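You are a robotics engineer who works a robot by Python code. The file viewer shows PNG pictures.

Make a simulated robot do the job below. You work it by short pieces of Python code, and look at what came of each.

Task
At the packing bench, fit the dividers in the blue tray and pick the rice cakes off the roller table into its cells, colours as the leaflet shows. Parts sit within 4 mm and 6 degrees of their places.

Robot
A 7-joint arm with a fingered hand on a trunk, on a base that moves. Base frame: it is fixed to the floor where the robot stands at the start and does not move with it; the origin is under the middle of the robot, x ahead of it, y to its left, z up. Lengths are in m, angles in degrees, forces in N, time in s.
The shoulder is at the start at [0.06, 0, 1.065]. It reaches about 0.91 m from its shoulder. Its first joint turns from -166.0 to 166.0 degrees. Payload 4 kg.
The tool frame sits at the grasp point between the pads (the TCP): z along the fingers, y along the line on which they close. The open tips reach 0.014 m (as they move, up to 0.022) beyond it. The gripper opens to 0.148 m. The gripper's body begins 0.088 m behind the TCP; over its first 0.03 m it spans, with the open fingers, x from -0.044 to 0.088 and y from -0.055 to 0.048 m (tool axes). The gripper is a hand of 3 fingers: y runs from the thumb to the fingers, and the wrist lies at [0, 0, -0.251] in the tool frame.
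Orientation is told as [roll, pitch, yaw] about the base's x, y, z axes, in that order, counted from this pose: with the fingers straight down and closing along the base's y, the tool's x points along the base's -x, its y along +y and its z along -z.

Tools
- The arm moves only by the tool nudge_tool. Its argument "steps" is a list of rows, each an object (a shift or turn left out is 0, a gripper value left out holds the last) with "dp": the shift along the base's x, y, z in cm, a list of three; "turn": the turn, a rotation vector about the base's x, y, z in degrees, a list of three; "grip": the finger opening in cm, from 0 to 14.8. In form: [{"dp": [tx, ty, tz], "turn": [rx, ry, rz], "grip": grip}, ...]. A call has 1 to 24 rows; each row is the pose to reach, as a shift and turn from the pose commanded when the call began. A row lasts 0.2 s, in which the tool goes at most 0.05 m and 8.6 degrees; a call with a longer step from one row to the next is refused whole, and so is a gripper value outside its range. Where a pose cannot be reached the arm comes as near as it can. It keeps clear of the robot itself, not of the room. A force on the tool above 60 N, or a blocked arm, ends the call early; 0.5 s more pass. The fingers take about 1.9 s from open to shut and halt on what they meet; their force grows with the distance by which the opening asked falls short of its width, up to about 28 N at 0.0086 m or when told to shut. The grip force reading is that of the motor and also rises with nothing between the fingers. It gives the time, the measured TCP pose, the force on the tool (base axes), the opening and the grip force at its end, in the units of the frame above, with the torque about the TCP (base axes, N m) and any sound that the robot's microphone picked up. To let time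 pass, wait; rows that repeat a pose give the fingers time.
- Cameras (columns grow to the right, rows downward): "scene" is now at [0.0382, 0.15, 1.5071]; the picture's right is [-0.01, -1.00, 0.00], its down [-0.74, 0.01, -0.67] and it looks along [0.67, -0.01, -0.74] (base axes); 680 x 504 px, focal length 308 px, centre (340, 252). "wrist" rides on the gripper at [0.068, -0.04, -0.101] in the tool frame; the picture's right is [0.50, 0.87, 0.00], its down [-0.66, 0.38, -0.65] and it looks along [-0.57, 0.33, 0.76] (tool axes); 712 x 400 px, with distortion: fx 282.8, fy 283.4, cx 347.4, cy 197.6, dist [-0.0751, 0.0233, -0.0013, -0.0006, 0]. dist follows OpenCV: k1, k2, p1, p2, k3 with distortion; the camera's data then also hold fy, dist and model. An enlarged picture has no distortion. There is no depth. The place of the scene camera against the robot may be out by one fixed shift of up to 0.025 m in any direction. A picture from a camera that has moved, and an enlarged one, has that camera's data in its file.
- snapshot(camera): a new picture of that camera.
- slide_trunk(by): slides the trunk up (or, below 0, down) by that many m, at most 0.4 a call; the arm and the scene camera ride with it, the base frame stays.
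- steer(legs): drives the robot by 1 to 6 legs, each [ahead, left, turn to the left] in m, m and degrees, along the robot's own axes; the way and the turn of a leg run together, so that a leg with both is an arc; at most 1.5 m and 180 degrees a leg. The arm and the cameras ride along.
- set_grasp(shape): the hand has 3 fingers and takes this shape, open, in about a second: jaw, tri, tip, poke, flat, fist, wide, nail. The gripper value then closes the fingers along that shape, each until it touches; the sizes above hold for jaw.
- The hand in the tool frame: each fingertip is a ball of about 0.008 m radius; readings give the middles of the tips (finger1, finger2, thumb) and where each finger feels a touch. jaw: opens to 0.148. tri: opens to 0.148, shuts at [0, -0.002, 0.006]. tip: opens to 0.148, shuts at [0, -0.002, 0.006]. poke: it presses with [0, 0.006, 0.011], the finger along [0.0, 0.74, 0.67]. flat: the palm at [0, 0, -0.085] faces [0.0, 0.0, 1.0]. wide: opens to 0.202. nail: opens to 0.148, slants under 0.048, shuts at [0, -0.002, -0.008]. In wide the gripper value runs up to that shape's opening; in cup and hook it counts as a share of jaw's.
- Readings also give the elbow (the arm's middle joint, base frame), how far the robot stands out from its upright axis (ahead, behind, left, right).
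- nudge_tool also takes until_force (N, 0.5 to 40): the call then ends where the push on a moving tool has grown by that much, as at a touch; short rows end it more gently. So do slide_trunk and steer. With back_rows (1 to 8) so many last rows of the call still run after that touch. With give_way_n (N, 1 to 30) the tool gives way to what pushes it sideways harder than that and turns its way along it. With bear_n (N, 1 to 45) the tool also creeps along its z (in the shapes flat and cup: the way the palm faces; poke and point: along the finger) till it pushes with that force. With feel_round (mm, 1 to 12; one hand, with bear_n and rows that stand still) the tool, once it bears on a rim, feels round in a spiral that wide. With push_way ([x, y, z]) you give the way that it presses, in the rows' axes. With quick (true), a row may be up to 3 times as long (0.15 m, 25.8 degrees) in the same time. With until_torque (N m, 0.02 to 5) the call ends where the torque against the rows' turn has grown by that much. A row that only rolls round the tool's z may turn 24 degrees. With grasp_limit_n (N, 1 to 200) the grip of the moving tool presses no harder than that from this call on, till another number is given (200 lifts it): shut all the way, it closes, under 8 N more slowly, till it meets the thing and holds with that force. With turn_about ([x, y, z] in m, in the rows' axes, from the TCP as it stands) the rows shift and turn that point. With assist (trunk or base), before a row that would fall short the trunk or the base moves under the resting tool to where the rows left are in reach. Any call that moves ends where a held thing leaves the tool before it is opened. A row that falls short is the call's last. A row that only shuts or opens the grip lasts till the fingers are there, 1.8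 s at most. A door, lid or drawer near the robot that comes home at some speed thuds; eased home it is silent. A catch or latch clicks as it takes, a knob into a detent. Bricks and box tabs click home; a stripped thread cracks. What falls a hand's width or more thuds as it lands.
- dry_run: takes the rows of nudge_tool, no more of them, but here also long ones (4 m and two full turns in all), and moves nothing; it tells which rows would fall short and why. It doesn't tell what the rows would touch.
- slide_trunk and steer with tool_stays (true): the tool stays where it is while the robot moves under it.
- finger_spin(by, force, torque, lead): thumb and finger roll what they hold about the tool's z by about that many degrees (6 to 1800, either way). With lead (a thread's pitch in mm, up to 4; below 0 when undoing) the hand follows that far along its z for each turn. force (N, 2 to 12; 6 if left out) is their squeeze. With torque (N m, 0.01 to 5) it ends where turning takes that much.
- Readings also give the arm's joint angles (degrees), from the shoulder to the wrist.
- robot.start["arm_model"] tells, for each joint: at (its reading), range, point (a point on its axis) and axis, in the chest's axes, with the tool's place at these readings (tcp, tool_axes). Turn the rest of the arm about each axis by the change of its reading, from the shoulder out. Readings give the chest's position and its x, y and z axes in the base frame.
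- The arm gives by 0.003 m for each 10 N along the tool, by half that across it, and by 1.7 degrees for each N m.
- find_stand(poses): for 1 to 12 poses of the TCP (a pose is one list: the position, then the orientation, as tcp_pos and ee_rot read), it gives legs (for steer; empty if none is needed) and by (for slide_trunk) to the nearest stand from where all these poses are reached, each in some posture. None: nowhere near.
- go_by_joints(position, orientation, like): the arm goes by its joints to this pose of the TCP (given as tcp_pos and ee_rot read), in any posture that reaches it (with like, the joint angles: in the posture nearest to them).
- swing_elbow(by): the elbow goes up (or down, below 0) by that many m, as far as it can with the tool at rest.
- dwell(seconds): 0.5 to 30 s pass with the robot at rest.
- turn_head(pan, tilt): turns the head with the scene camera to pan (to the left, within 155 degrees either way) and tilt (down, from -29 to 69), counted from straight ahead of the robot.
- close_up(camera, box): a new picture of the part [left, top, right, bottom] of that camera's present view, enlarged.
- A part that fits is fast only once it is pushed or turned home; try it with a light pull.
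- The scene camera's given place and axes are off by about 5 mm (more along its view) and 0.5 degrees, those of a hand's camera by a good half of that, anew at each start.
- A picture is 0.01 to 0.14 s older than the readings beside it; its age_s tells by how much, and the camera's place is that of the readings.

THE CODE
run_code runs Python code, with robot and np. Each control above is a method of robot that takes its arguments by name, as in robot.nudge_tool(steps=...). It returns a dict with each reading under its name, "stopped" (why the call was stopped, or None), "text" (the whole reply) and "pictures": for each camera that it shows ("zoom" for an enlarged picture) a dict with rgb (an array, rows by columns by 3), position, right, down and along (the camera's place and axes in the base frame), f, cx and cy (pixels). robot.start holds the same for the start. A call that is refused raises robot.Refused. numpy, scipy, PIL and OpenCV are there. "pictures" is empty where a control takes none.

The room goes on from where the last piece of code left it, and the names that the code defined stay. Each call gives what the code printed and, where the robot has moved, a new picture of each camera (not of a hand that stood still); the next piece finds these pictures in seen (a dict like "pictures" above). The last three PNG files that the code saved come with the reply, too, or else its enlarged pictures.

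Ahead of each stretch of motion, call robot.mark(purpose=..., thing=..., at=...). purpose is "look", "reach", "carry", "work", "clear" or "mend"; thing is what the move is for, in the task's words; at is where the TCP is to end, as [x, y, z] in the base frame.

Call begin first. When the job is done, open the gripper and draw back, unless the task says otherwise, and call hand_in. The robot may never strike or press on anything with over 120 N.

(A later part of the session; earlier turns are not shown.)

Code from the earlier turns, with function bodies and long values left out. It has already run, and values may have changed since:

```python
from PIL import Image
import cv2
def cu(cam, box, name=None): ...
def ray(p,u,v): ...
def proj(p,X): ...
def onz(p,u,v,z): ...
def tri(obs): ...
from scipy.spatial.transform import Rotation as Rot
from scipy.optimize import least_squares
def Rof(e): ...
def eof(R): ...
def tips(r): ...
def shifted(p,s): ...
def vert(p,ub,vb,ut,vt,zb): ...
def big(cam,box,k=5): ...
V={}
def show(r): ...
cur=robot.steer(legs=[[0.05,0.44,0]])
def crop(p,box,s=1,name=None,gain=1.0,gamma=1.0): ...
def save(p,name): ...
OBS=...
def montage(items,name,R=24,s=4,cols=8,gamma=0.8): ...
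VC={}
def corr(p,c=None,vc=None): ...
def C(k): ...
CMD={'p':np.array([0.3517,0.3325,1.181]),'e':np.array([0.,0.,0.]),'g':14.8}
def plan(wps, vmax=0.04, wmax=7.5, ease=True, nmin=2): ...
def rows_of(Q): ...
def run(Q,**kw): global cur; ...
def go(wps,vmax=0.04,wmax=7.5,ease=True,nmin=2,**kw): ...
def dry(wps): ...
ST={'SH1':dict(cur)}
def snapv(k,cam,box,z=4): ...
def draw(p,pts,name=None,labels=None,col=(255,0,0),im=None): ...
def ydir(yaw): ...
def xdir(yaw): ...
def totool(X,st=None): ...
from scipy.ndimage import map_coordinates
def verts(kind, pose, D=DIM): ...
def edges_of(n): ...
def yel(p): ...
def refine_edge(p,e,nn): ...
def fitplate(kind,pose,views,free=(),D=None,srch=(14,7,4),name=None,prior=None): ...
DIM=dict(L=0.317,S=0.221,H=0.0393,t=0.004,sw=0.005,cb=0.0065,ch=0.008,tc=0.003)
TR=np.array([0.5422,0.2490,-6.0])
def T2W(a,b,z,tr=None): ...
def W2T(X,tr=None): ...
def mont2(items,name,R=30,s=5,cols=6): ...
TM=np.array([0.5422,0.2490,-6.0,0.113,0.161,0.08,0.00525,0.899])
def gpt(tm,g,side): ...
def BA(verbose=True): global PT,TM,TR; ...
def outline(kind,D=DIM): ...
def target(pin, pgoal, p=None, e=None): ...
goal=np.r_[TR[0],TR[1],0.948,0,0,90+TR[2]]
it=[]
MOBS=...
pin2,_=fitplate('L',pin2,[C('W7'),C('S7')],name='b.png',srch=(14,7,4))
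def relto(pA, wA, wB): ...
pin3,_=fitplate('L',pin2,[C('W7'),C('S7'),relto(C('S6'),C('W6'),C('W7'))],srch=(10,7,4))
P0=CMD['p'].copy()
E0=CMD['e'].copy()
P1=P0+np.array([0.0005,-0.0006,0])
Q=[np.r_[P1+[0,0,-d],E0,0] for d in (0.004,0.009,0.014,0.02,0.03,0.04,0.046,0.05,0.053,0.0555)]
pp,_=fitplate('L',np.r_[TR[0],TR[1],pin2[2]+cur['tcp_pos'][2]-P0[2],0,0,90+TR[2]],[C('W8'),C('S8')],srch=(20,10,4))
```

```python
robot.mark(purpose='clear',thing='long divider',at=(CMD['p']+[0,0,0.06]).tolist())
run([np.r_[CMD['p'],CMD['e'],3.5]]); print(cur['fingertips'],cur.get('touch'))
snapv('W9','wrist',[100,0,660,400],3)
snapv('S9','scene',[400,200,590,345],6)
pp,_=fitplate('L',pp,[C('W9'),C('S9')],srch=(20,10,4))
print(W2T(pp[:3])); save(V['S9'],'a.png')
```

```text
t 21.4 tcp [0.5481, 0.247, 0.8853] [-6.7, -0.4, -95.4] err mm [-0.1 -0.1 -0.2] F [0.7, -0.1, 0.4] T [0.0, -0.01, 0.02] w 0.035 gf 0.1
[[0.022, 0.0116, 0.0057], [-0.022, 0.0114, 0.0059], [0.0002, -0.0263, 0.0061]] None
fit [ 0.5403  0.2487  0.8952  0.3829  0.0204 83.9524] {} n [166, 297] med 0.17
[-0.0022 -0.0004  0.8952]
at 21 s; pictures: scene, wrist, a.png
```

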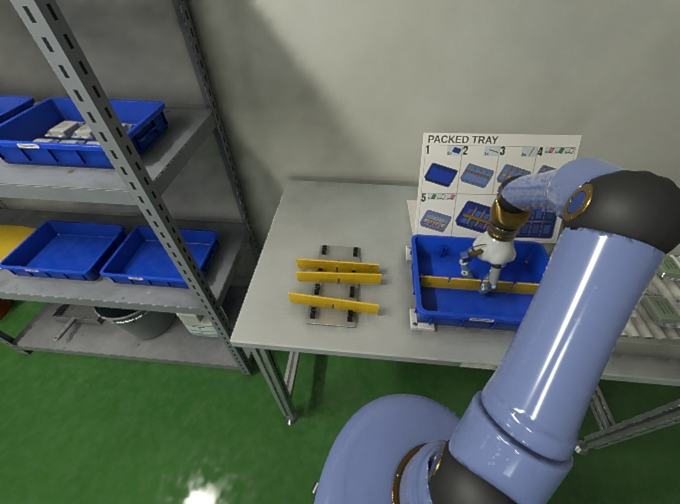

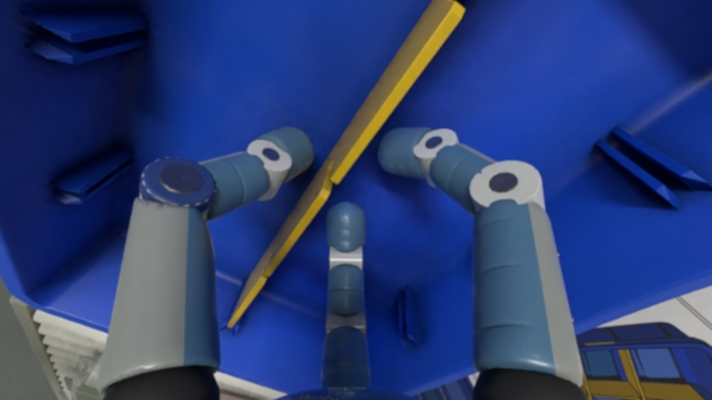

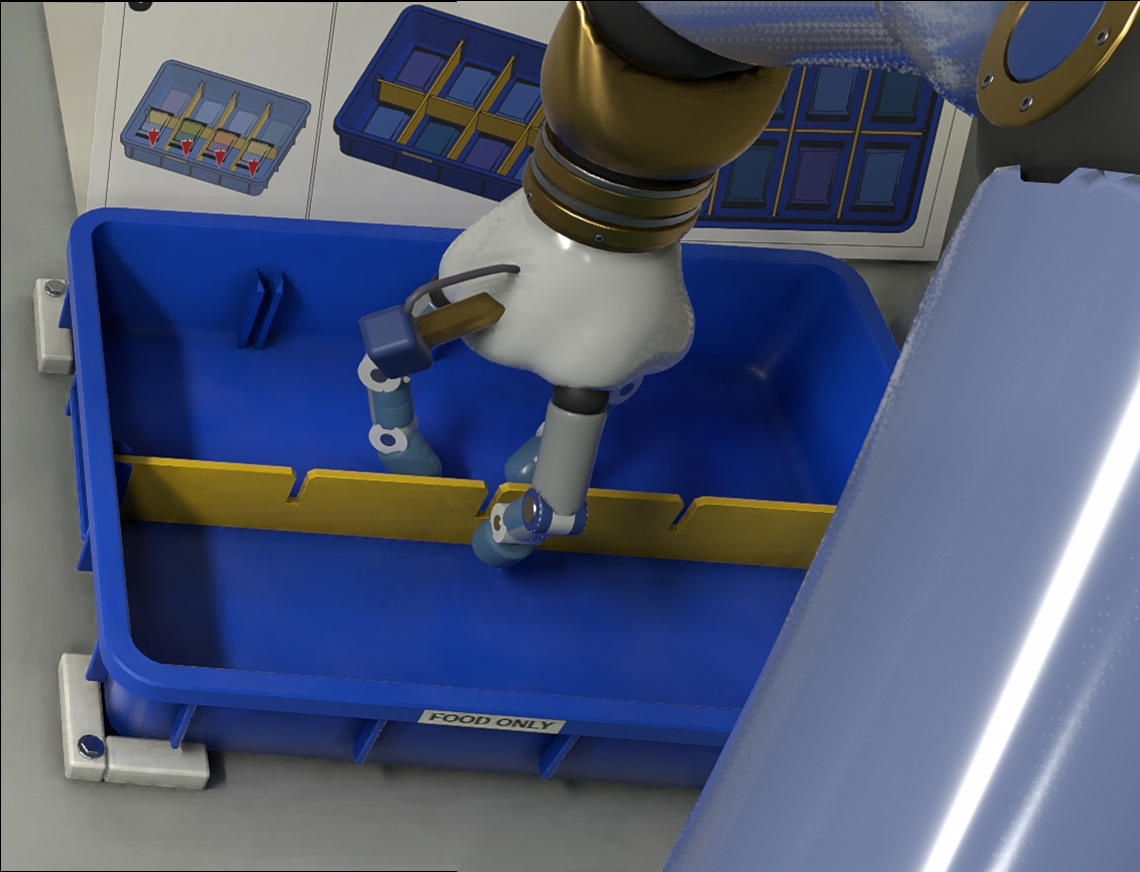

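```python
def track(pa,pb,uv,R=22,S=25):
    u,v=[int(round(x)) for x in uv]; a=pa['rgb'][v-R:v+R,u-R:u+R].astype(np.float32); b=pb['rgb'][v-R-S:v+R+S,u-R-S:u+R+S].astype(np.float32)
    m=cv2.matchTemplate(b,a,cv2.TM_CCOEFF_NORMED); j,i=np.unravel_index(m.argmax(),m.shape)
    sub=lambda l,c,r_:0.5*(l-r_)/(l-2*c+r_)
    return np.array([uv[0]+i-S+sub(m[j,i-1],m[j,i],m[j,i+1]),uv[1]+j-S+sub(m[j-1,i],m[j,i],m[j+1,i])]),m.max()
for uv,z in [((260,285),0.892),((490,720),0.916),((100,680),0.92),((90,747),0.866),((55,289),0.866),((560,725),0.916),((830,265),0.92)]:
    q,s=track(V['S7'],V['S9'],uv); print(uv,q,round(s,2),(onz(C('S9'),*q,z)-onz(C('S7'),*uv,z))*1000)
for g in ('N2','N3','F1','F3'):
    X=(gpt(TM,g,1)+gpt(TM,g,-1))/2; uv=proj(C('W8'),X)[0]
    try:
        q,s=track(V['W8'],V['W9'],uv,R=30,S=28); print(g,round(s,2),(onz(C('W8'),*q,X[2])-X)*1000)
    except Exception as e: print(g,'x')
W9raw=dict(seen['wrist']); W9raw['cam']='wrist'; W9raw=corr(W9raw)
er=np.array([np.sin(np.pi/3),0.5,0]); et=np.array([0.5,-np.sin(np.pi/3),0])
for lab,st,o in [('shut DIP','W6',[(C('W6'),657,521),(C('S6'),367,297)]),('shut PIP','W6',[(C('W6'),842,624),(C('S6'),334,233)]),
   ('3.5 DIP','W9',[(W9raw,434,143),(C('S9'),388,440)]),('3.5 PIP','W9',[(W9raw,502,182),(C('S9'),378,376)]),
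   ('5 DIP','W3',[(C('W3'),853,372),(C('S3'),296,282)]),('5 PIP','W3',[(C('W3'),1074,507),(C('S3'),275,225)])]:
    X,e=tri(o); x=totool(X,ST[st])[0]; print(lab,'r %.4f t %.4f z %.4f'%(x@er,x@et,x[2]),e,ST[st]['fingertips'][0])
```

```text
(260, 285) [260.818 286.749] 0.98 [-2.1466  0.3712  0.    ]
(490, 720) [491.6858 722.9638] 0.99 [-1.9052  0.3155  0.    ]
(100, 680) [100.618  682.7775] 0.99 [-1.8757  0.2972  0.    ]
(90, 747) [ 90.0846 745.4416] 0.98 [0.0236 0.1534 0.    ]
(55, 289) [ 55.4492 287.742 ] 0.96 [-0.1957 -0.0118  0.    ]
(560, 725) [561.7779 727.9661] 0.99 [-1.8991  0.3534  0.    ]
(830, 265) [825.9274 263.894 ] 0.97 [-0.3616  2.4232  0.    ]
N2 0.52 [0.0701 0.8713 0.    ]
N3 0.98 [0.0125 0.3    0.    ]
F1 x
F3 0.99 [-1.6313  0.0429  0.    ]
shut DIP r 0.0233 t 0.0085 z -0.0105 [0.0, 0.0] [0.005, 0.0031, 0.0059]
shut PIP r 0.0393 t 0.0091 z -0.0400 [0.0002, 0.0002] [0.005, 0.0031, 0.0059]
3.5 DIP r 0.0419 t 0.0080 z -0.0094 [0.0004, 0.0004] [0.022, 0.0116, 0.0057]
3.5 PIP r 0.0550 t 0.0028 z -0.0357 [0.0004, 0.0004] [0.022, 0.0116, 0.0057]
5 DIP r 0.0498 t 0.0077 z -0.0120 [0.0002, 0.0002] [0.0277, 0.0172, 0.0057]
5 PIP r 0.0586 t 0.0098 z -0.0461 [0.0002, 0.0002] [0.0277, 0.0172, 0.0057]
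at 21 s; pictures: none, as the robot has not moved
```

```python
TM0=TM.copy(); TM=TM.copy(); TM[:2]+=[-0.0019,0.0002]; TR=TM[:3]
SP={}
for n in ('s1','s2','s3'):
    c=(PT[n+'_l']+PT[n+'_r'])/2; d=PT[n+'_l']-PT[n+'_r']
    SP[n],_=fitplate('S',np.r_[c,0,0,np.degrees(np.arctan2(d[1],d[0]))],[C('S0'),C('S1'),C('W1'),C('W2'),C('W6')],prior=[.01,.01,.01,.05,.05,10])
def grip_short(n,off=0.040,lat=0.004):
    p=SP[n]; yaw=p[5]-180; G=p[:3]+off*xdir(yaw)+lat*ydir(yaw); G[2]=0.8905; return G,yaw
G,yaw=grip_short('s3'); print(G,yaw)
p0=CMD['p'].copy()
wp=[(p0+[0,0,0.03],CMD['e'],3.5),(p0+[-0.003,0.04,0.075],CMD['e']*0.8+np.array([0,0,yaw])*0.2,3.5),([G[0]+0.005,G[1]-0.05,0.962],yaw,3.5),([G[0],G[1],0.925],yaw,3.5)]
robot.mark(purpose='reach',thing='short divider',at=G.tolist())
go(wp)
snapv('W10','wrist',[100,0,660,400],3); save(V['W10'],'a.png')
pp,_=fitplate('S',SP['s3'],[C('W10'),C('S0'),C('S1')],prior=[.01,.01,.01,.05,.05,10]); print(totool(pp[:3]),cur['fingertips'])
```

```text
fit [ 0.6069  0.6143  0.897  -0.0753  0.105  83.8704] {} n [190, 253, 235, 126, 145] med 0.38
fit [ 0.5682  0.6108  0.897   0.0109  0.0749 86.8564] {} n [234, 276, 255, 132, 76] med 0.35
fit [ 0.4897  0.6251  0.8968 -0.1473  0.0543 79.942 ] {} n [255, 290, 255, 84, 0] med 0.28
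[0.5006 0.6638 0.8905] -100.0580014796789
t 24.7 tcp [0.5021, 0.6632, 0.9252] [-0.2, 0.5, -99.6] err mm [ 1.5 -0.6  0.2] F [-0.4, 0.1, -0.8] T [0.01, -0.01, -0.02] w 0.0349 gf 0.1
fit [ 0.4918  0.6244  0.8932  0.0967  0.2853 79.8048] {} n [239, 200, 290] med 0.24
[[-0.0402 -0.0035  0.0317]] [[0.022, 0.0116, 0.0057], [-0.022, 0.0114, 0.0059], [0.0002, -0.0263, 0.0061]]
at 25 s; pictures: scene, wrist, a.png
```

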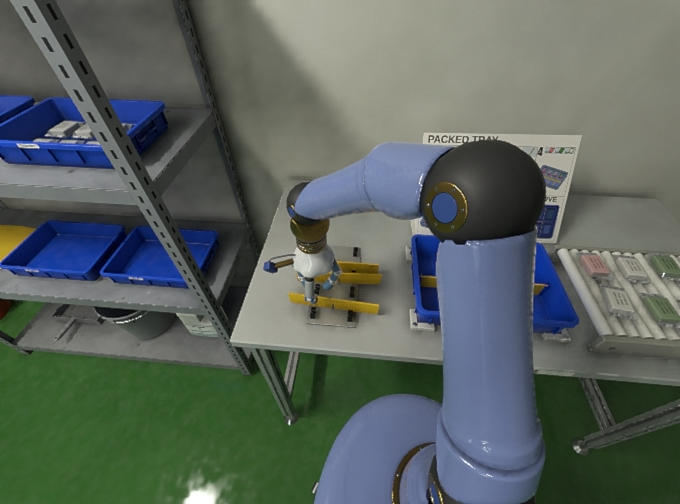

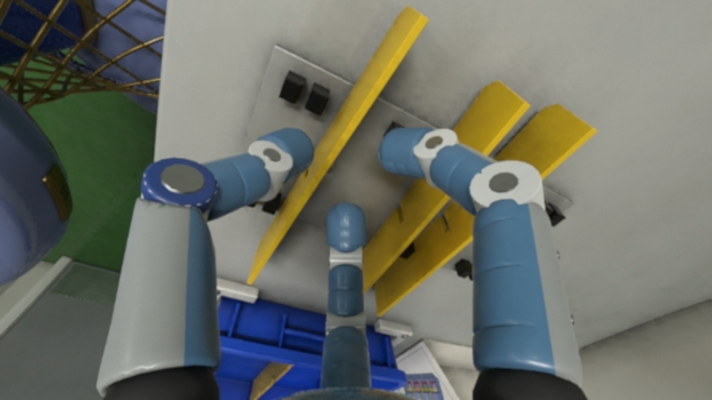

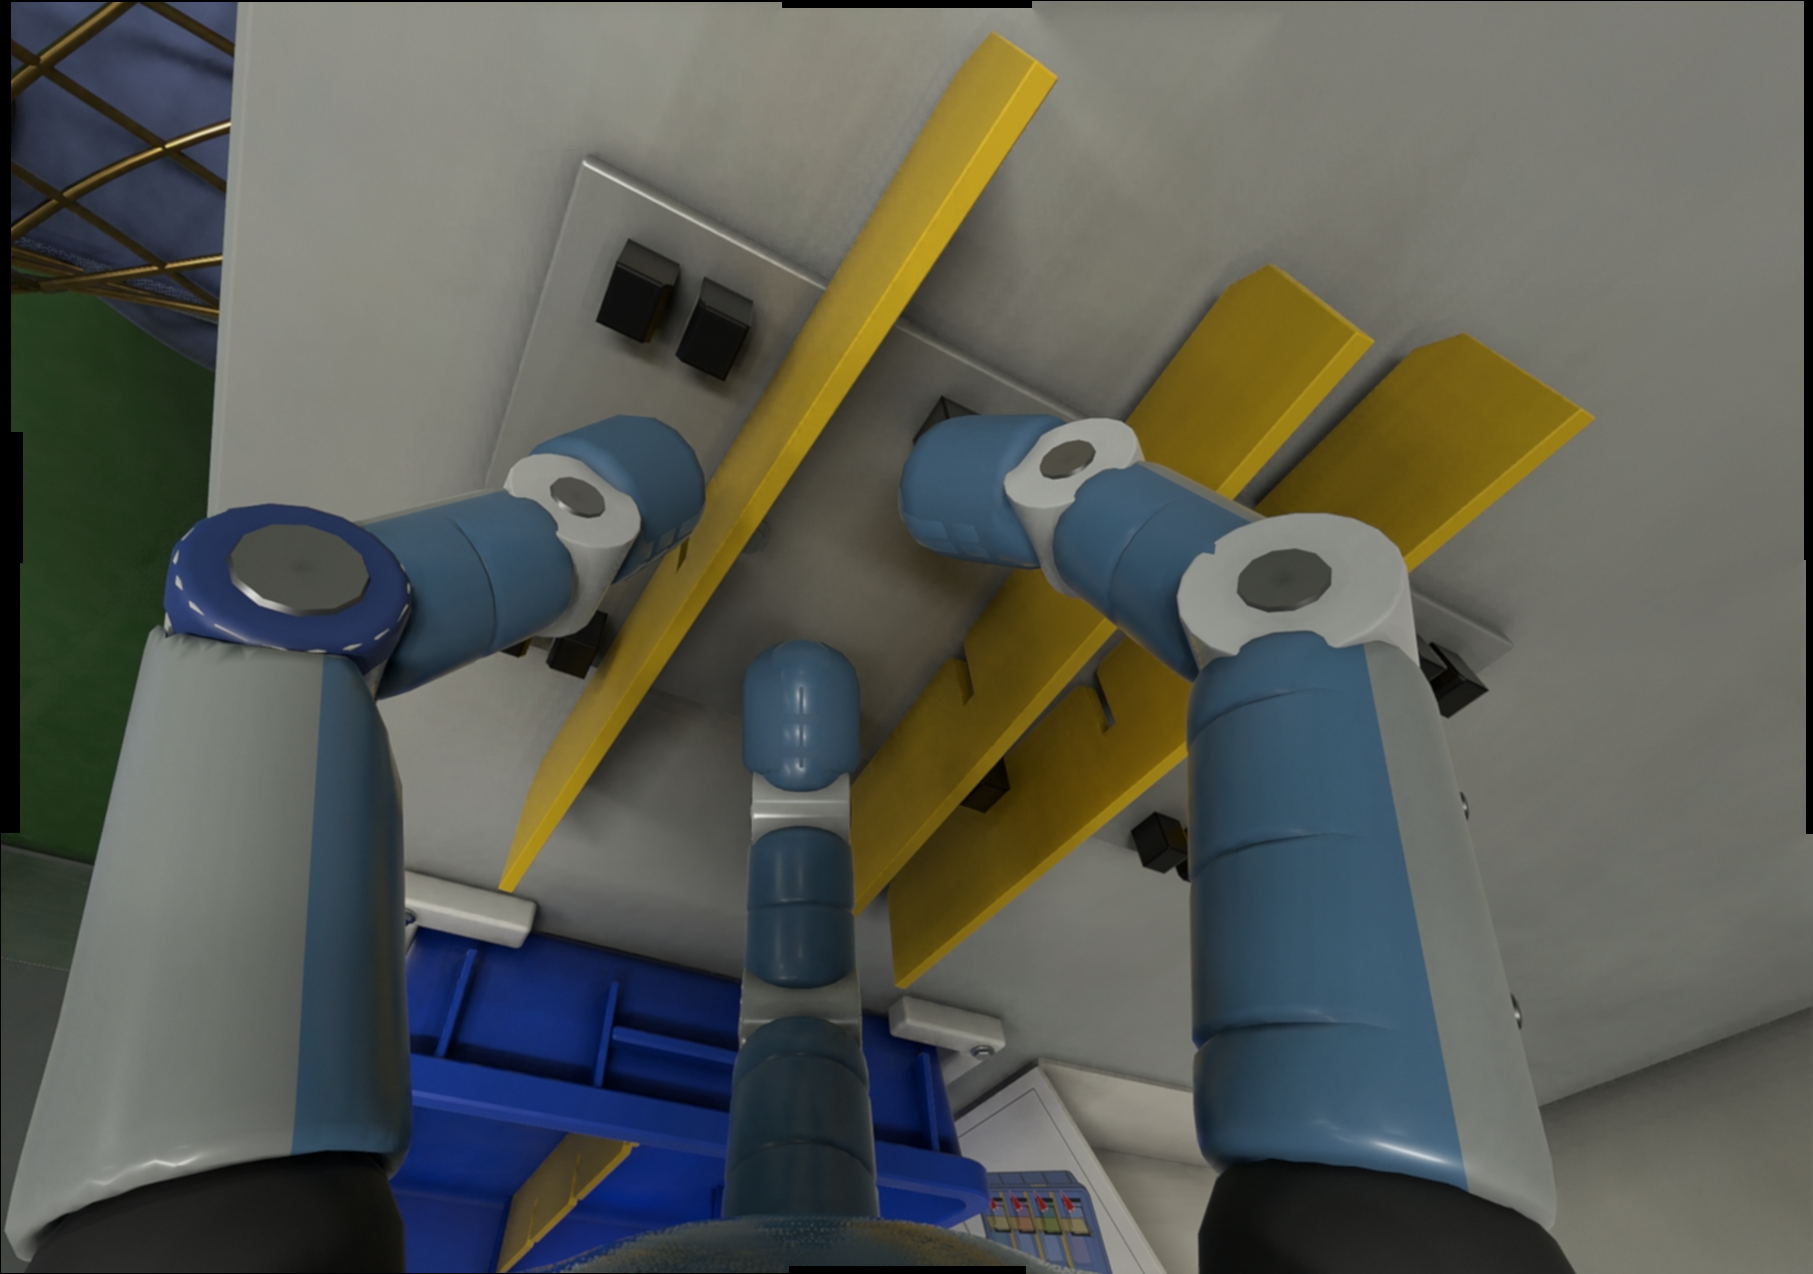

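```python
for n,uv in dict(s3_l=(1046,68.5),s3_r=(506,890),s2_l=(1365,336),s1_l=(1587,413),s1_r=(900,986),pl_l=(587,158),bFL=(984,1051)).items(): OBS[n]['W10']=uv
montage([(n+' '+v,V[v],*uv) for n in ['s3_l','s3_r','s2_l','s1_l','s1_r','pl_l','bFL'] for v,uv in OBS[n].items() if v in('W10','W6','W2')],'a.png',cols=5,R=24,s=5)
TM=TM0.copy(); BA(); TM0=TM.copy(); TM[:2]+=[-0.0019,0.0002]; TR=TM[:3]
print({k:np.round(np.r_[v[:3]*1000,np.degrees(v[3:])],2) for k,v in VC.items()})
for n in ('s1','s2','s3'):
    SP[n],_=fitplate('S',SP[n],[C('S0'),C('S1'),C('W1'),C('W2'),C('W6'),C('W10')],prior=[.01,.01,.01,.05,.05,10])
print(totool(SP['s3'][:3]),totool(C('W10')['position']))
```

```text
scene [-0.0116  0.011   0.0106] [ 0.0396 -0.0759  0.2405] wrist [-0.      0.0003 -0.0003] [-0.1408  0.2437 -0.2151] rms 0.840933421059978
big {}
tray [ 0.5426  0.2484 -6.1433  0.1149  0.1624  0.0792  0.0055  0.8995] [0.0006 0.0005 0.1056 0.0002 0.0004 0.0002 0.0001 0.002 ]
L_l [0.6927 0.7624 0.8979] [0.0013 0.0012 0.0021]
L_r [0.6603 0.4492 0.8981] [0.0008 0.0007 0.002 ]
s1_l [0.6182 0.7229 0.898 ] [0.001  0.0008 0.002 ]
s1_r [0.5954 0.504  0.8978] [0.0007 0.0007 0.002 ]
s2_l [0.5741 0.7201 0.8979] [0.0009 0.0008 0.002 ]
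s2_r [0.5631 0.5002 0.8979] [0.0009 0.0008 0.0021]
s3_l [0.5092 0.733  0.8979] [0.0009 0.0009 0.0021]
s3_r [0.4711 0.5161 0.8979] [0.0007 0.0007 0.002 ]
bNL [0.4376 0.432  0.8662] [0.0007 0.0007 0.002 ]
bNR [0.4016 0.0915 0.8661] [0.0008 0.0007 0.0021]
pl_l [0.4504 0.6905 0.8564] [0.0008 0.0009 0.0021]
pl_r [0.437  0.5713 0.8569] [0.001  0.001  0.0024]
lab_tl [0.4229 0.3214 0.9198] [0.0009 0.0006 0.0024]
lab_tr [0.4182 0.2718 0.9186] [0.0009 0.0006 0.0024]
rb1 [0.3662 0.0157 0.8726] [0.001  0.0008 0.0026]
rb2 [ 0.3493 -0.1444  0.8722] [0.0012 0.0008 0.003 ]
w2a [ 0.4585 -0.1579  0.9218] [0.0016 0.0008 0.0029]
w2b [ 0.4567 -0.2117  0.9218] [0.0018 0.001  0.0032]
w2c [ 0.3724 -0.2082  0.92  ] [0.0014 0.001  0.0032]
w2d [ 0.3742 -0.1549  0.9193] [0.0012 0.0008 0.0029]
g1a [ 0.4796 -0.0858  0.9221] [0.0015 0.0007 0.0027]
g1b [ 0.4741 -0.1389  0.9214] [0.0016 0.0007 0.0029]
g1c [ 0.3894 -0.1282  0.9215] [0.0012 0.0007 0.0028]
g1d [ 0.3953 -0.0756  0.9214] [0.0011 0.0007 0.0026]
bFL [0.6839 0.4056 0.8661] [0.0008 0.001  0.0021]
rkb [0.642  0.6094 0.8594] [0.0007 0.0008 0.0022]
{'S0': array([ 0.03,  0.05, -0.02,  0.02,  0.  , -0.01]), 'S1': array([-0.04, -0.04,  0.03, -0.01, -0.  ,  0.01]), 'W0': array([-0.36,  0.08,  0.07,  0.02,  0.08,  0.07]), 'W1': array([ 0.33, -0.09, -0.26, -0.05, -0.02, -0.06]), 'W2': array([ 0.66,  0.07, -0.3 ,  0.06, -0.09, -0.  ]), 'S6b': array([-0.01,  0.01, -0.02,  0.01,  0.01, -0.  ]), 'W4': array([-0.39,  0.06, -0.02,  0.01,  0.03, -0.02]), 'W5': array([-0.42,  0.16, -0.06,  0.02,  0.04, -0.02]), 'W6': array([ 0.33, -0.48,  0.25, -0.09, -0.04,  0.04]), 'S7': array([ 0.01, -0.01,  0.02, -0.01, -0.01, -0.  ]), 'W7': array([ 0.34, -0.06,  0.14, -0.03, -0.02,  0.03]), 'W10': array([-0.45,  0.21,  0.16, -0.02,  0.04,  0.  ])}
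fit [ 0.607   0.6132  0.8977 -0.0679  0.0176 83.8576] {} n [192, 245, 239, 130, 142, 208] med 0.55
fit [ 0.5684  0.6101  0.8976  0.0514  0.0453 86.7971] {} n [237, 284, 254, 130, 73, 148] med 0.44
fit [ 0.4902  0.6244  0.8971 -0.2263  0.2963 79.7982] {} n [252, 288, 255, 85, 0, 239] med 0.36
[[-0.0405 -0.0052  0.0278]] [[ 0.0695 -0.0402 -0.101 ]]
at 25 s; pictures: a.png
```

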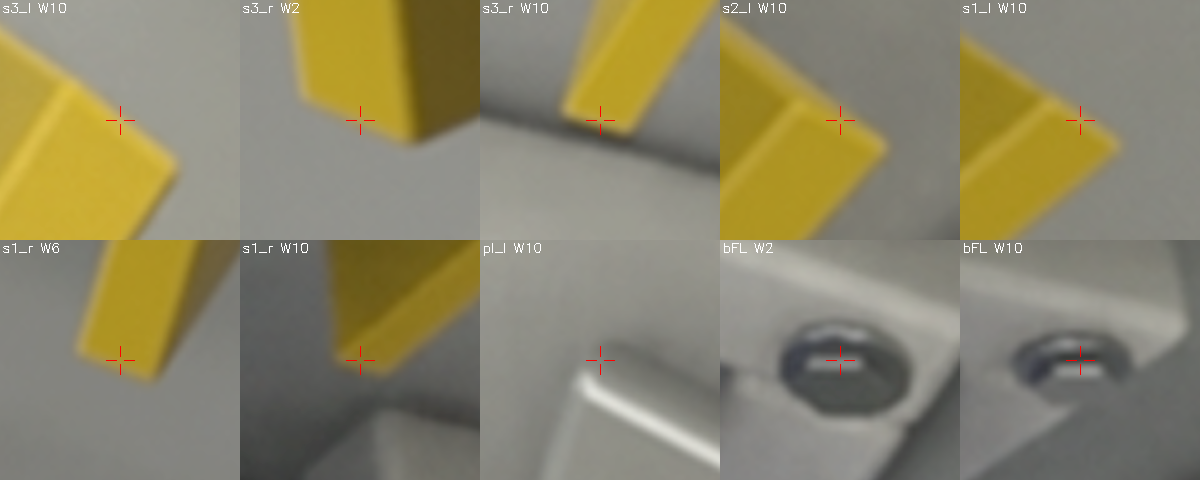

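```python
G=G+[-0.0006,0,0]
robot.mark(purpose='reach',thing='short divider',at=G.tolist())
go([(G,yaw,3.5)],vmax=0.015)
run([np.r_[G,0,0,yaw,0.0]],grasp_limit_n=16); print(cur['fingertips'],cur.get('touch'))
robot.mark(purpose='carry',thing='short divider',at=[0.5,0.17,0.89])
go([(G+[0,0,0.018],yaw,0)],vmax=0.008,ease=False); print(cur['fingertips'],cur.get('touch'))
snapv('W11','wrist',[180,0,560,380],3)
snapv('S11','scene',[255,235,400,330],6)
pin,_=fitplate('S',SP['s3']+[0,0,0.018,0,0,0],[C('W11'),C('S11')],srch=(30,20,10,4),name='a.png'); print(totool(pin[:3]))
```

```text
t 25.9 tcp [0.5002, 0.6636, 0.8899] [-0.2, 0.5, -99.6] err mm [ 0.2 -0.2 -0.6] F [0.3, -0.1, -0.4] T [0.03, 0.01, -0.03] w 0.0349 gf 0.0
t 27.6 tcp [0.5005, 0.6638, 0.8903] [-0.2, 0.5, -99.6] err mm [ 0.5  0.  -0.2] F [0.8, 0.1, 0.1] T [-0.04, -0.03, -0.03] w 0.003 gf 13.8
[[0.0054, 0.0053, 0.0066], [-0.0098, 0.0064, 0.0062], [0.0001, -0.0119, 0.007]] [[0.0053, -0.001, 0.0073], [-0.0072, -0.0004, 0.0062], [0.0003, -0.006, 0.0068]]
t 28.6 tcp [0.4991, 0.6647, 0.9079] [-0.1, 0.6, -99.6] err mm [-0.9  0.9 -0.6] F [-0.4, 0.3, 0.4] T [0.0, 0.03, -0.03] w 0.0046 gf 15.7
[[0.0048, 0.0049, 0.0042], [-0.0063, 0.0051, 0.0049], [-0.0002, -0.0102, 0.0043]] [[0.0029, 0.0021, 0.0053], None, [0.0, -0.0056, 0.0046]]
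fit [ 0.4914  0.6234  0.9119 -2.1169 -1.4677 80.0111] {} n [228, 265] med 0.32
[[-0.042  -0.0007 -0.0045]]
at 29 s; pictures: scene, wrist
```

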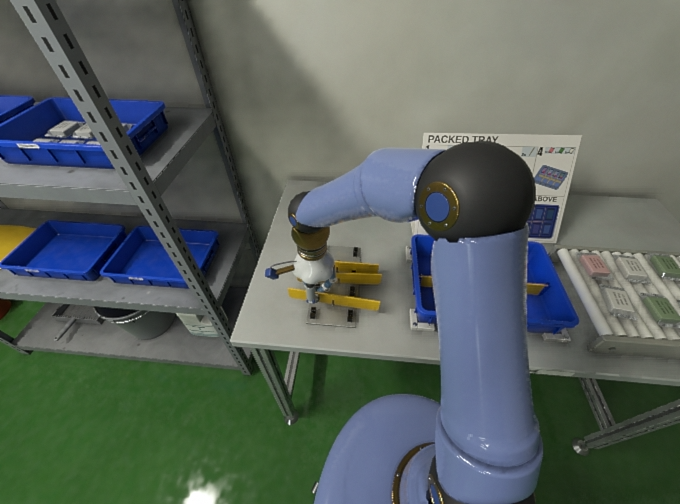

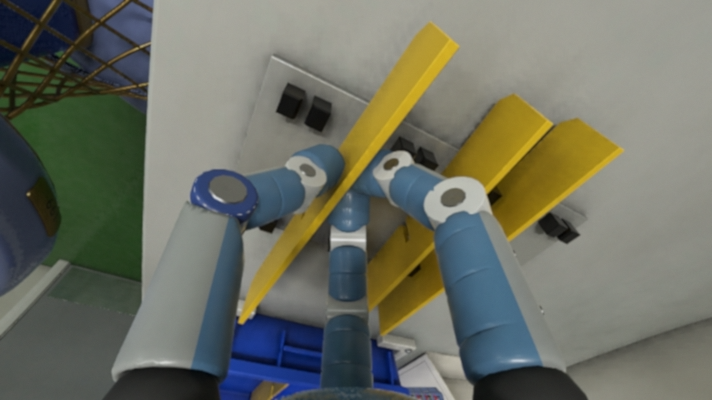

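View /workdir/runs/start0/a.png

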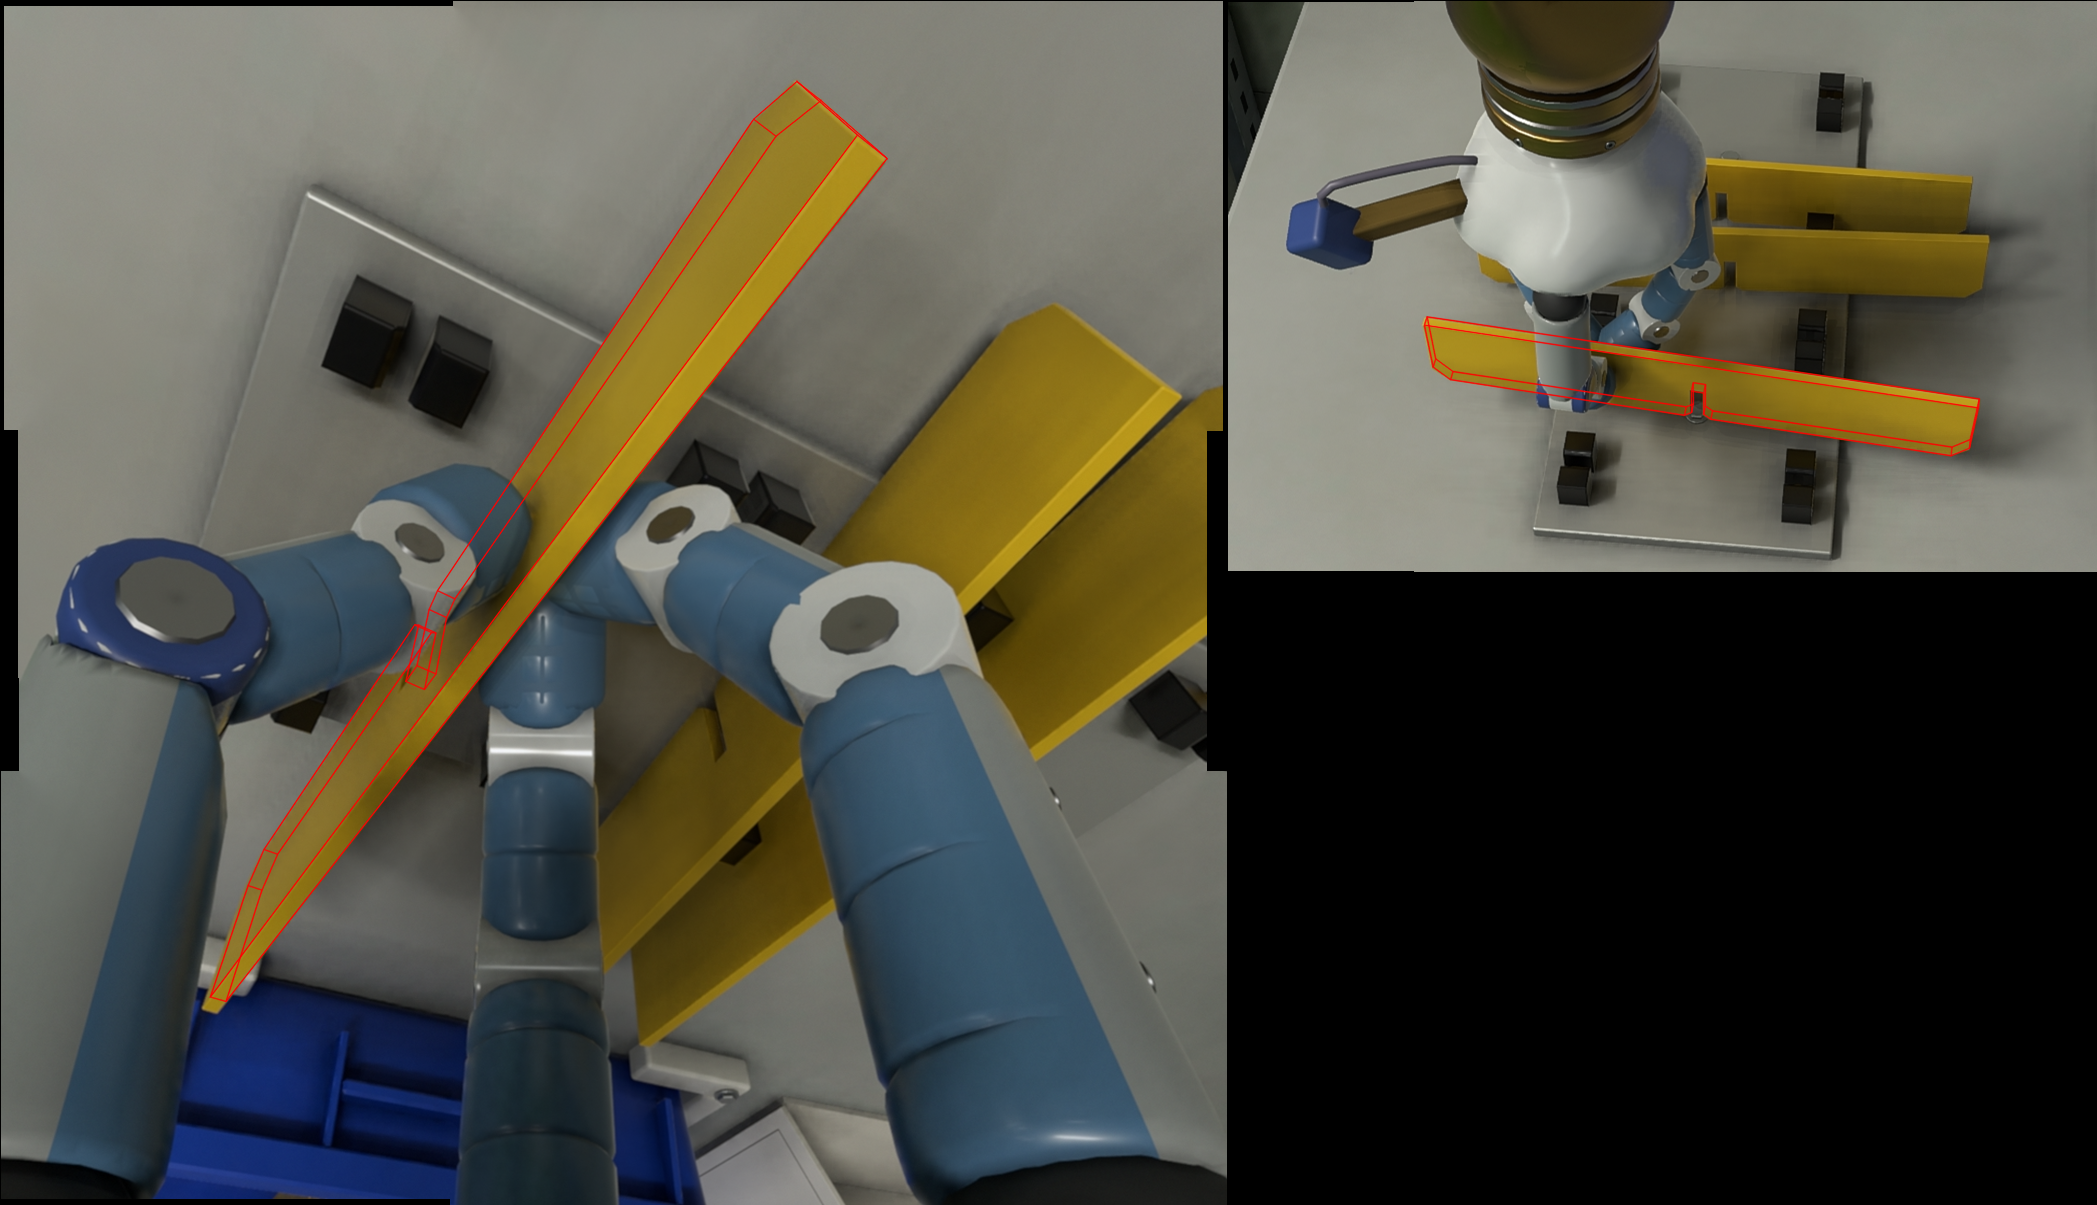

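```python
def fitplate(kind,pose,views,free=(),D=None,srch=(14,7,4),name=None,prior=None,pts=(),quiet=False):
    D=dict(D or DIM); pose=np.array(pose,float); Y=[cv2.GaussianBlur(yel(p),(0,0),0.7) for p in views]; p0=pose.copy()
    for sr in srch:
        Vx=verts(kind,pose,D); n=len(Vx)//2; E=edges_of(n); data=[]
        for p,y in zip(views,Y):
            dep=(Vx-p['position'])@p['along']; h,w=y.shape; m=np.zeros((h,w),np.uint8)
            for poly in [list(range(n)),list(range(n,2*n))]+[[i,(i+1)%n,n+(i+1)%n,n+i] for i in range(n)]:
                Pp=Vx[poly]; dd=dep[poly]; out=[]
                for i in range(len(Pp)):
                    j=(i+1)%len(Pp)
                    if dd[i]>0.01: out.append(Pp[i])
                    if (dd[i]>0.01)!=(dd[j]>0.01): out.append(Pp[i]+(Pp[j]-Pp[i])*(0.01-dd[i])/(dd[j]-dd[i]))
                if len(out)>2: cv2.fillPoly(m,[np.round((proj(p,np.array(out))-0.5)*8).astype(np.int32)],1,shift=3)
            I=[];Tt=[];N=[];Q=[];Wt=[]
            for a,b in E:
                ln=np.linalg.norm(Vx[a]-Vx[b]); k=int(np.clip(ln/0.002,5,40)); top=(b==a+n and abs(outline(kind,D)[a][1])<1e-9 and abs(outline(kind,D)[a][0])>0.1)
                for t in (np.arange(k)+0.5)/k*0.6+0.2 if ln<0.011 else (np.arange(k)+0.5)/k:
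                    X=Vx[a]+(Vx[b]-Vx[a])*t
                    if (X-p['position'])@p['along']<0.015: continue
                    q,q2=proj(p,np.array([X,X+(Vx[b]-Vx[a])/ln*1e-4])); d=q2-q; d/=np.linalg.norm(d); nn=np.array([-d[1],d[0]])
                    if not(sr+8<q[0]<w-sr-8 and sr+8<q[1]<h-sr-8): continue
                    mm=[m[int(q[1]+s*nn[1]),int(q[0]+s*nn[0])] for s in (-1.8,1.8)]
                    if mm[0]==mm[1]: continue
                    if mm[1]: nn=-nn
                    s=np.arange(-sr,sr+0.01,0.5); pr=map_coordinates(y,[q[1]-0.5+s*nn[1],q[0]-0.5+s*nn[0]],order=1)
                    c=np.where((pr[:-1]>0.45)&(pr[1:]<=0.45))[0]
                    if len(c)==0: continue
                    c=c[np.argmin(abs(s[c]))]; e=q+s[c]*nn
                    oc=p['rgb'][int(np.clip(e[1]+4*nn[1],0,h-1)),int(np.clip(e[0]+4*nn[0],0,w-1))].astype(int)
                    if oc.max()<4: continue
                    e=refine_edge(p,e,nn)
                    if e is None: continue
                    I.append((a,b));Tt.append(t);N.append(nn);Q.append(e);Wt.append(4 if top else 1)
            rep=lambda A: np.repeat(np.array(A),Wt,axis=0) if len(A) else np.array(A)
            data.append((rep(I),rep(Tt),rep(N),rep(Q)))
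        def f(x):
            D2=dict(D); D2.update(zip(free,x[6:])); Vx=verts(kind,x[:6],D2); res=[]
            for p,(I,Tt,N,Q) in zip(views,data):
                if len(I)==0: continue
                X=Vx[I[:,0]]+(Vx[I[:,1]]-Vx[I[:,0]])*Tt[:,None]; res.append(((proj(p,X)-Q)*N).sum(1))
            for i,X,uv in pts: res.append(np.tile(proj(views[i],x[:3]+Rot.from_euler('xyz',x[3:6],degrees=True).apply(X))[0]-uv,15))
            res.append(np.tile((x[:6]-p0)/(np.array(prior) if prior is not None else np.array([.01,.01,.01,10,10,10])),1))
            return np.concatenate(res)
        r=least_squares(f,np.r_[pose,[D[k] for k in free]],x_scale=np.r_[[1e-3]*3,[1]*3,[1e-3]*len(free)],loss='cauchy',f_scale=max(1.5,sr/3))
        pose=r.x[:6]; D.update(zip(free,r.x[6:]))
    if not quiet: print('fit',pose,'n',[len(d[0]) for d in data],'med',np.median(abs(r.fun)).round(2),'p90',np.percentile(abs(r.fun),90).round(2))
    if name:
        ims=[]
        for p in views:
            im=p['rgb'].copy(); Vx=verts(kind,pose,D)
            for a,b in E:
                X=Vx[a]+np.linspace(0,1,20)[:,None]*(Vx[b]-Vx[a]); X=X[(X-p['position'])@p['along']>0.015]
                if len(X)>1: cv2.polylines(im,[np.round((proj(p,X)-0.5)*8).astype(np.int32)],False,(255,0,0),1,cv2.LINE_AA,3)
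            ims.append(im)
        H=max(i.shape[0] for i in ims); Image.fromarray(np.hstack([np.pad(i,((0,H-i.shape[0]),(0,0),(0,0))) for i in ims])).save(name)
    return pose,D
hS=DIM['S']/2
A_=tri([(C('W11'),872,147),(C('S11'),199,321)]);B_=tri([(C('W11'),210,1011),(C('S11'),751,403)]); print(A_,B_,np.linalg.norm(A_[0]-B_[0]))
pin,_=fitplate('S',pin,[C('W11'),C('S11')],srch=(20,10,4),pts=[(0,[hS,0,0],(872,147)),(0,[-hS,0,0],(210,1011))]); print(totool(pin[:3]))
pin,_=fitplate('S',pin,[C('W11'),C('S11')],srch=(10,4)); print(totool(pin[:3]))
pw,_=fitplate('S',pin,[C('W11')],srch=(10,4)); print(totool(pw[:3]))
```

```text
(array([0.5107, 0.7321, 0.9145]), [0.0, 0.0]) (array([0.4708, 0.5152, 0.9122]), [0.0004, 0.0004]) 0.22049478760152272
fit [ 0.4904  0.6235  0.9145 -2.4829 -1.1781 79.9278] n [200, 239] med 0.71 p90 2.07
[[-0.042  -0.0017 -0.007 ]]
fit [ 0.4904  0.6236  0.9144 -2.5318 -1.1272 79.9123] n [201, 238] med 0.81 p90 2.05
[[-0.0419 -0.0017 -0.007 ]]
fit [ 0.4901  0.6235  0.9152 -2.8097 -1.4279 80.0443] n [193] med 0.17 p90 0.6
[[-0.042  -0.002  -0.0078]]
at 29 s; pictures: none, as the robot has not moved
```

```python
def short_goal(i,z): return np.r_[T2W(0,TM[5]*(2-i),z),0,0,180+TR[2]]
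def carry_short(pw,i):
    goal=short_goal(i,0.948); P,E=target(pw,goal); print(P,E); p0=CMD['p'].copy(); e0=CMD['e'].copy()
    robot.mark(purpose='carry',thing='short divider',at=[float(P[0]),float(P[1]),0.889])
    wp=[([p0[0],p0[1]-0.005,0.945],e0,0),([p0[0]*0.85+P[0]*0.15,p0[1]-0.07,0.982],e0*0.85+E*0.15,0),([P[0],P[1]+0.03,0.98],E,0),([P[0],P[1],0.96],E,0),(P,E,0)]
    go(wp,vmax=0.035,wmax=7); print(cur['fingertips'],cur.get('touch')); return goal
goal=carry_short(pw,3)
snapv('W12','wrist',[100,0,660,400],3); save(V['W12'],'a.png')
snapv('S12','scene',[400,200,590,345],6); save(V['S12'],'b.png')
pw,_=fitplate('S',goal,[C('W12')],srch=(30,20,10,4)); print(totool(pw[:3]),W2T(pw[:3]))
```

```text
[0.4916 0.1767 0.9401] [-2.808  -1.4312 -6.1755]
t 33.0 tcp [0.4923, 0.1764, 0.9402] [-2.9, -1.0, -6.1] err mm [ 0.7 -0.3  0.1] F [0.1, -0.8, -0.6] T [-0.01, 0.04, 0.01] w 0.0046 gf 16.1
[[0.0048, 0.0049, 0.0042], [-0.0063, 0.0051, 0.0049], [-0.0002, -0.0102, 0.0043]] [None, None, [0.0004, -0.0052, 0.0049]]
fit [  0.5338   0.1697   0.9488 -20.5281   0.6034 172.7556] n [224] med 0.66 p90 2.14
[[-0.0421 -0.0027 -0.0078]] [ 0.0015 -0.0792  0.9488]
at 33 s; pictures: scene, wrist, a.png, b.png
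```

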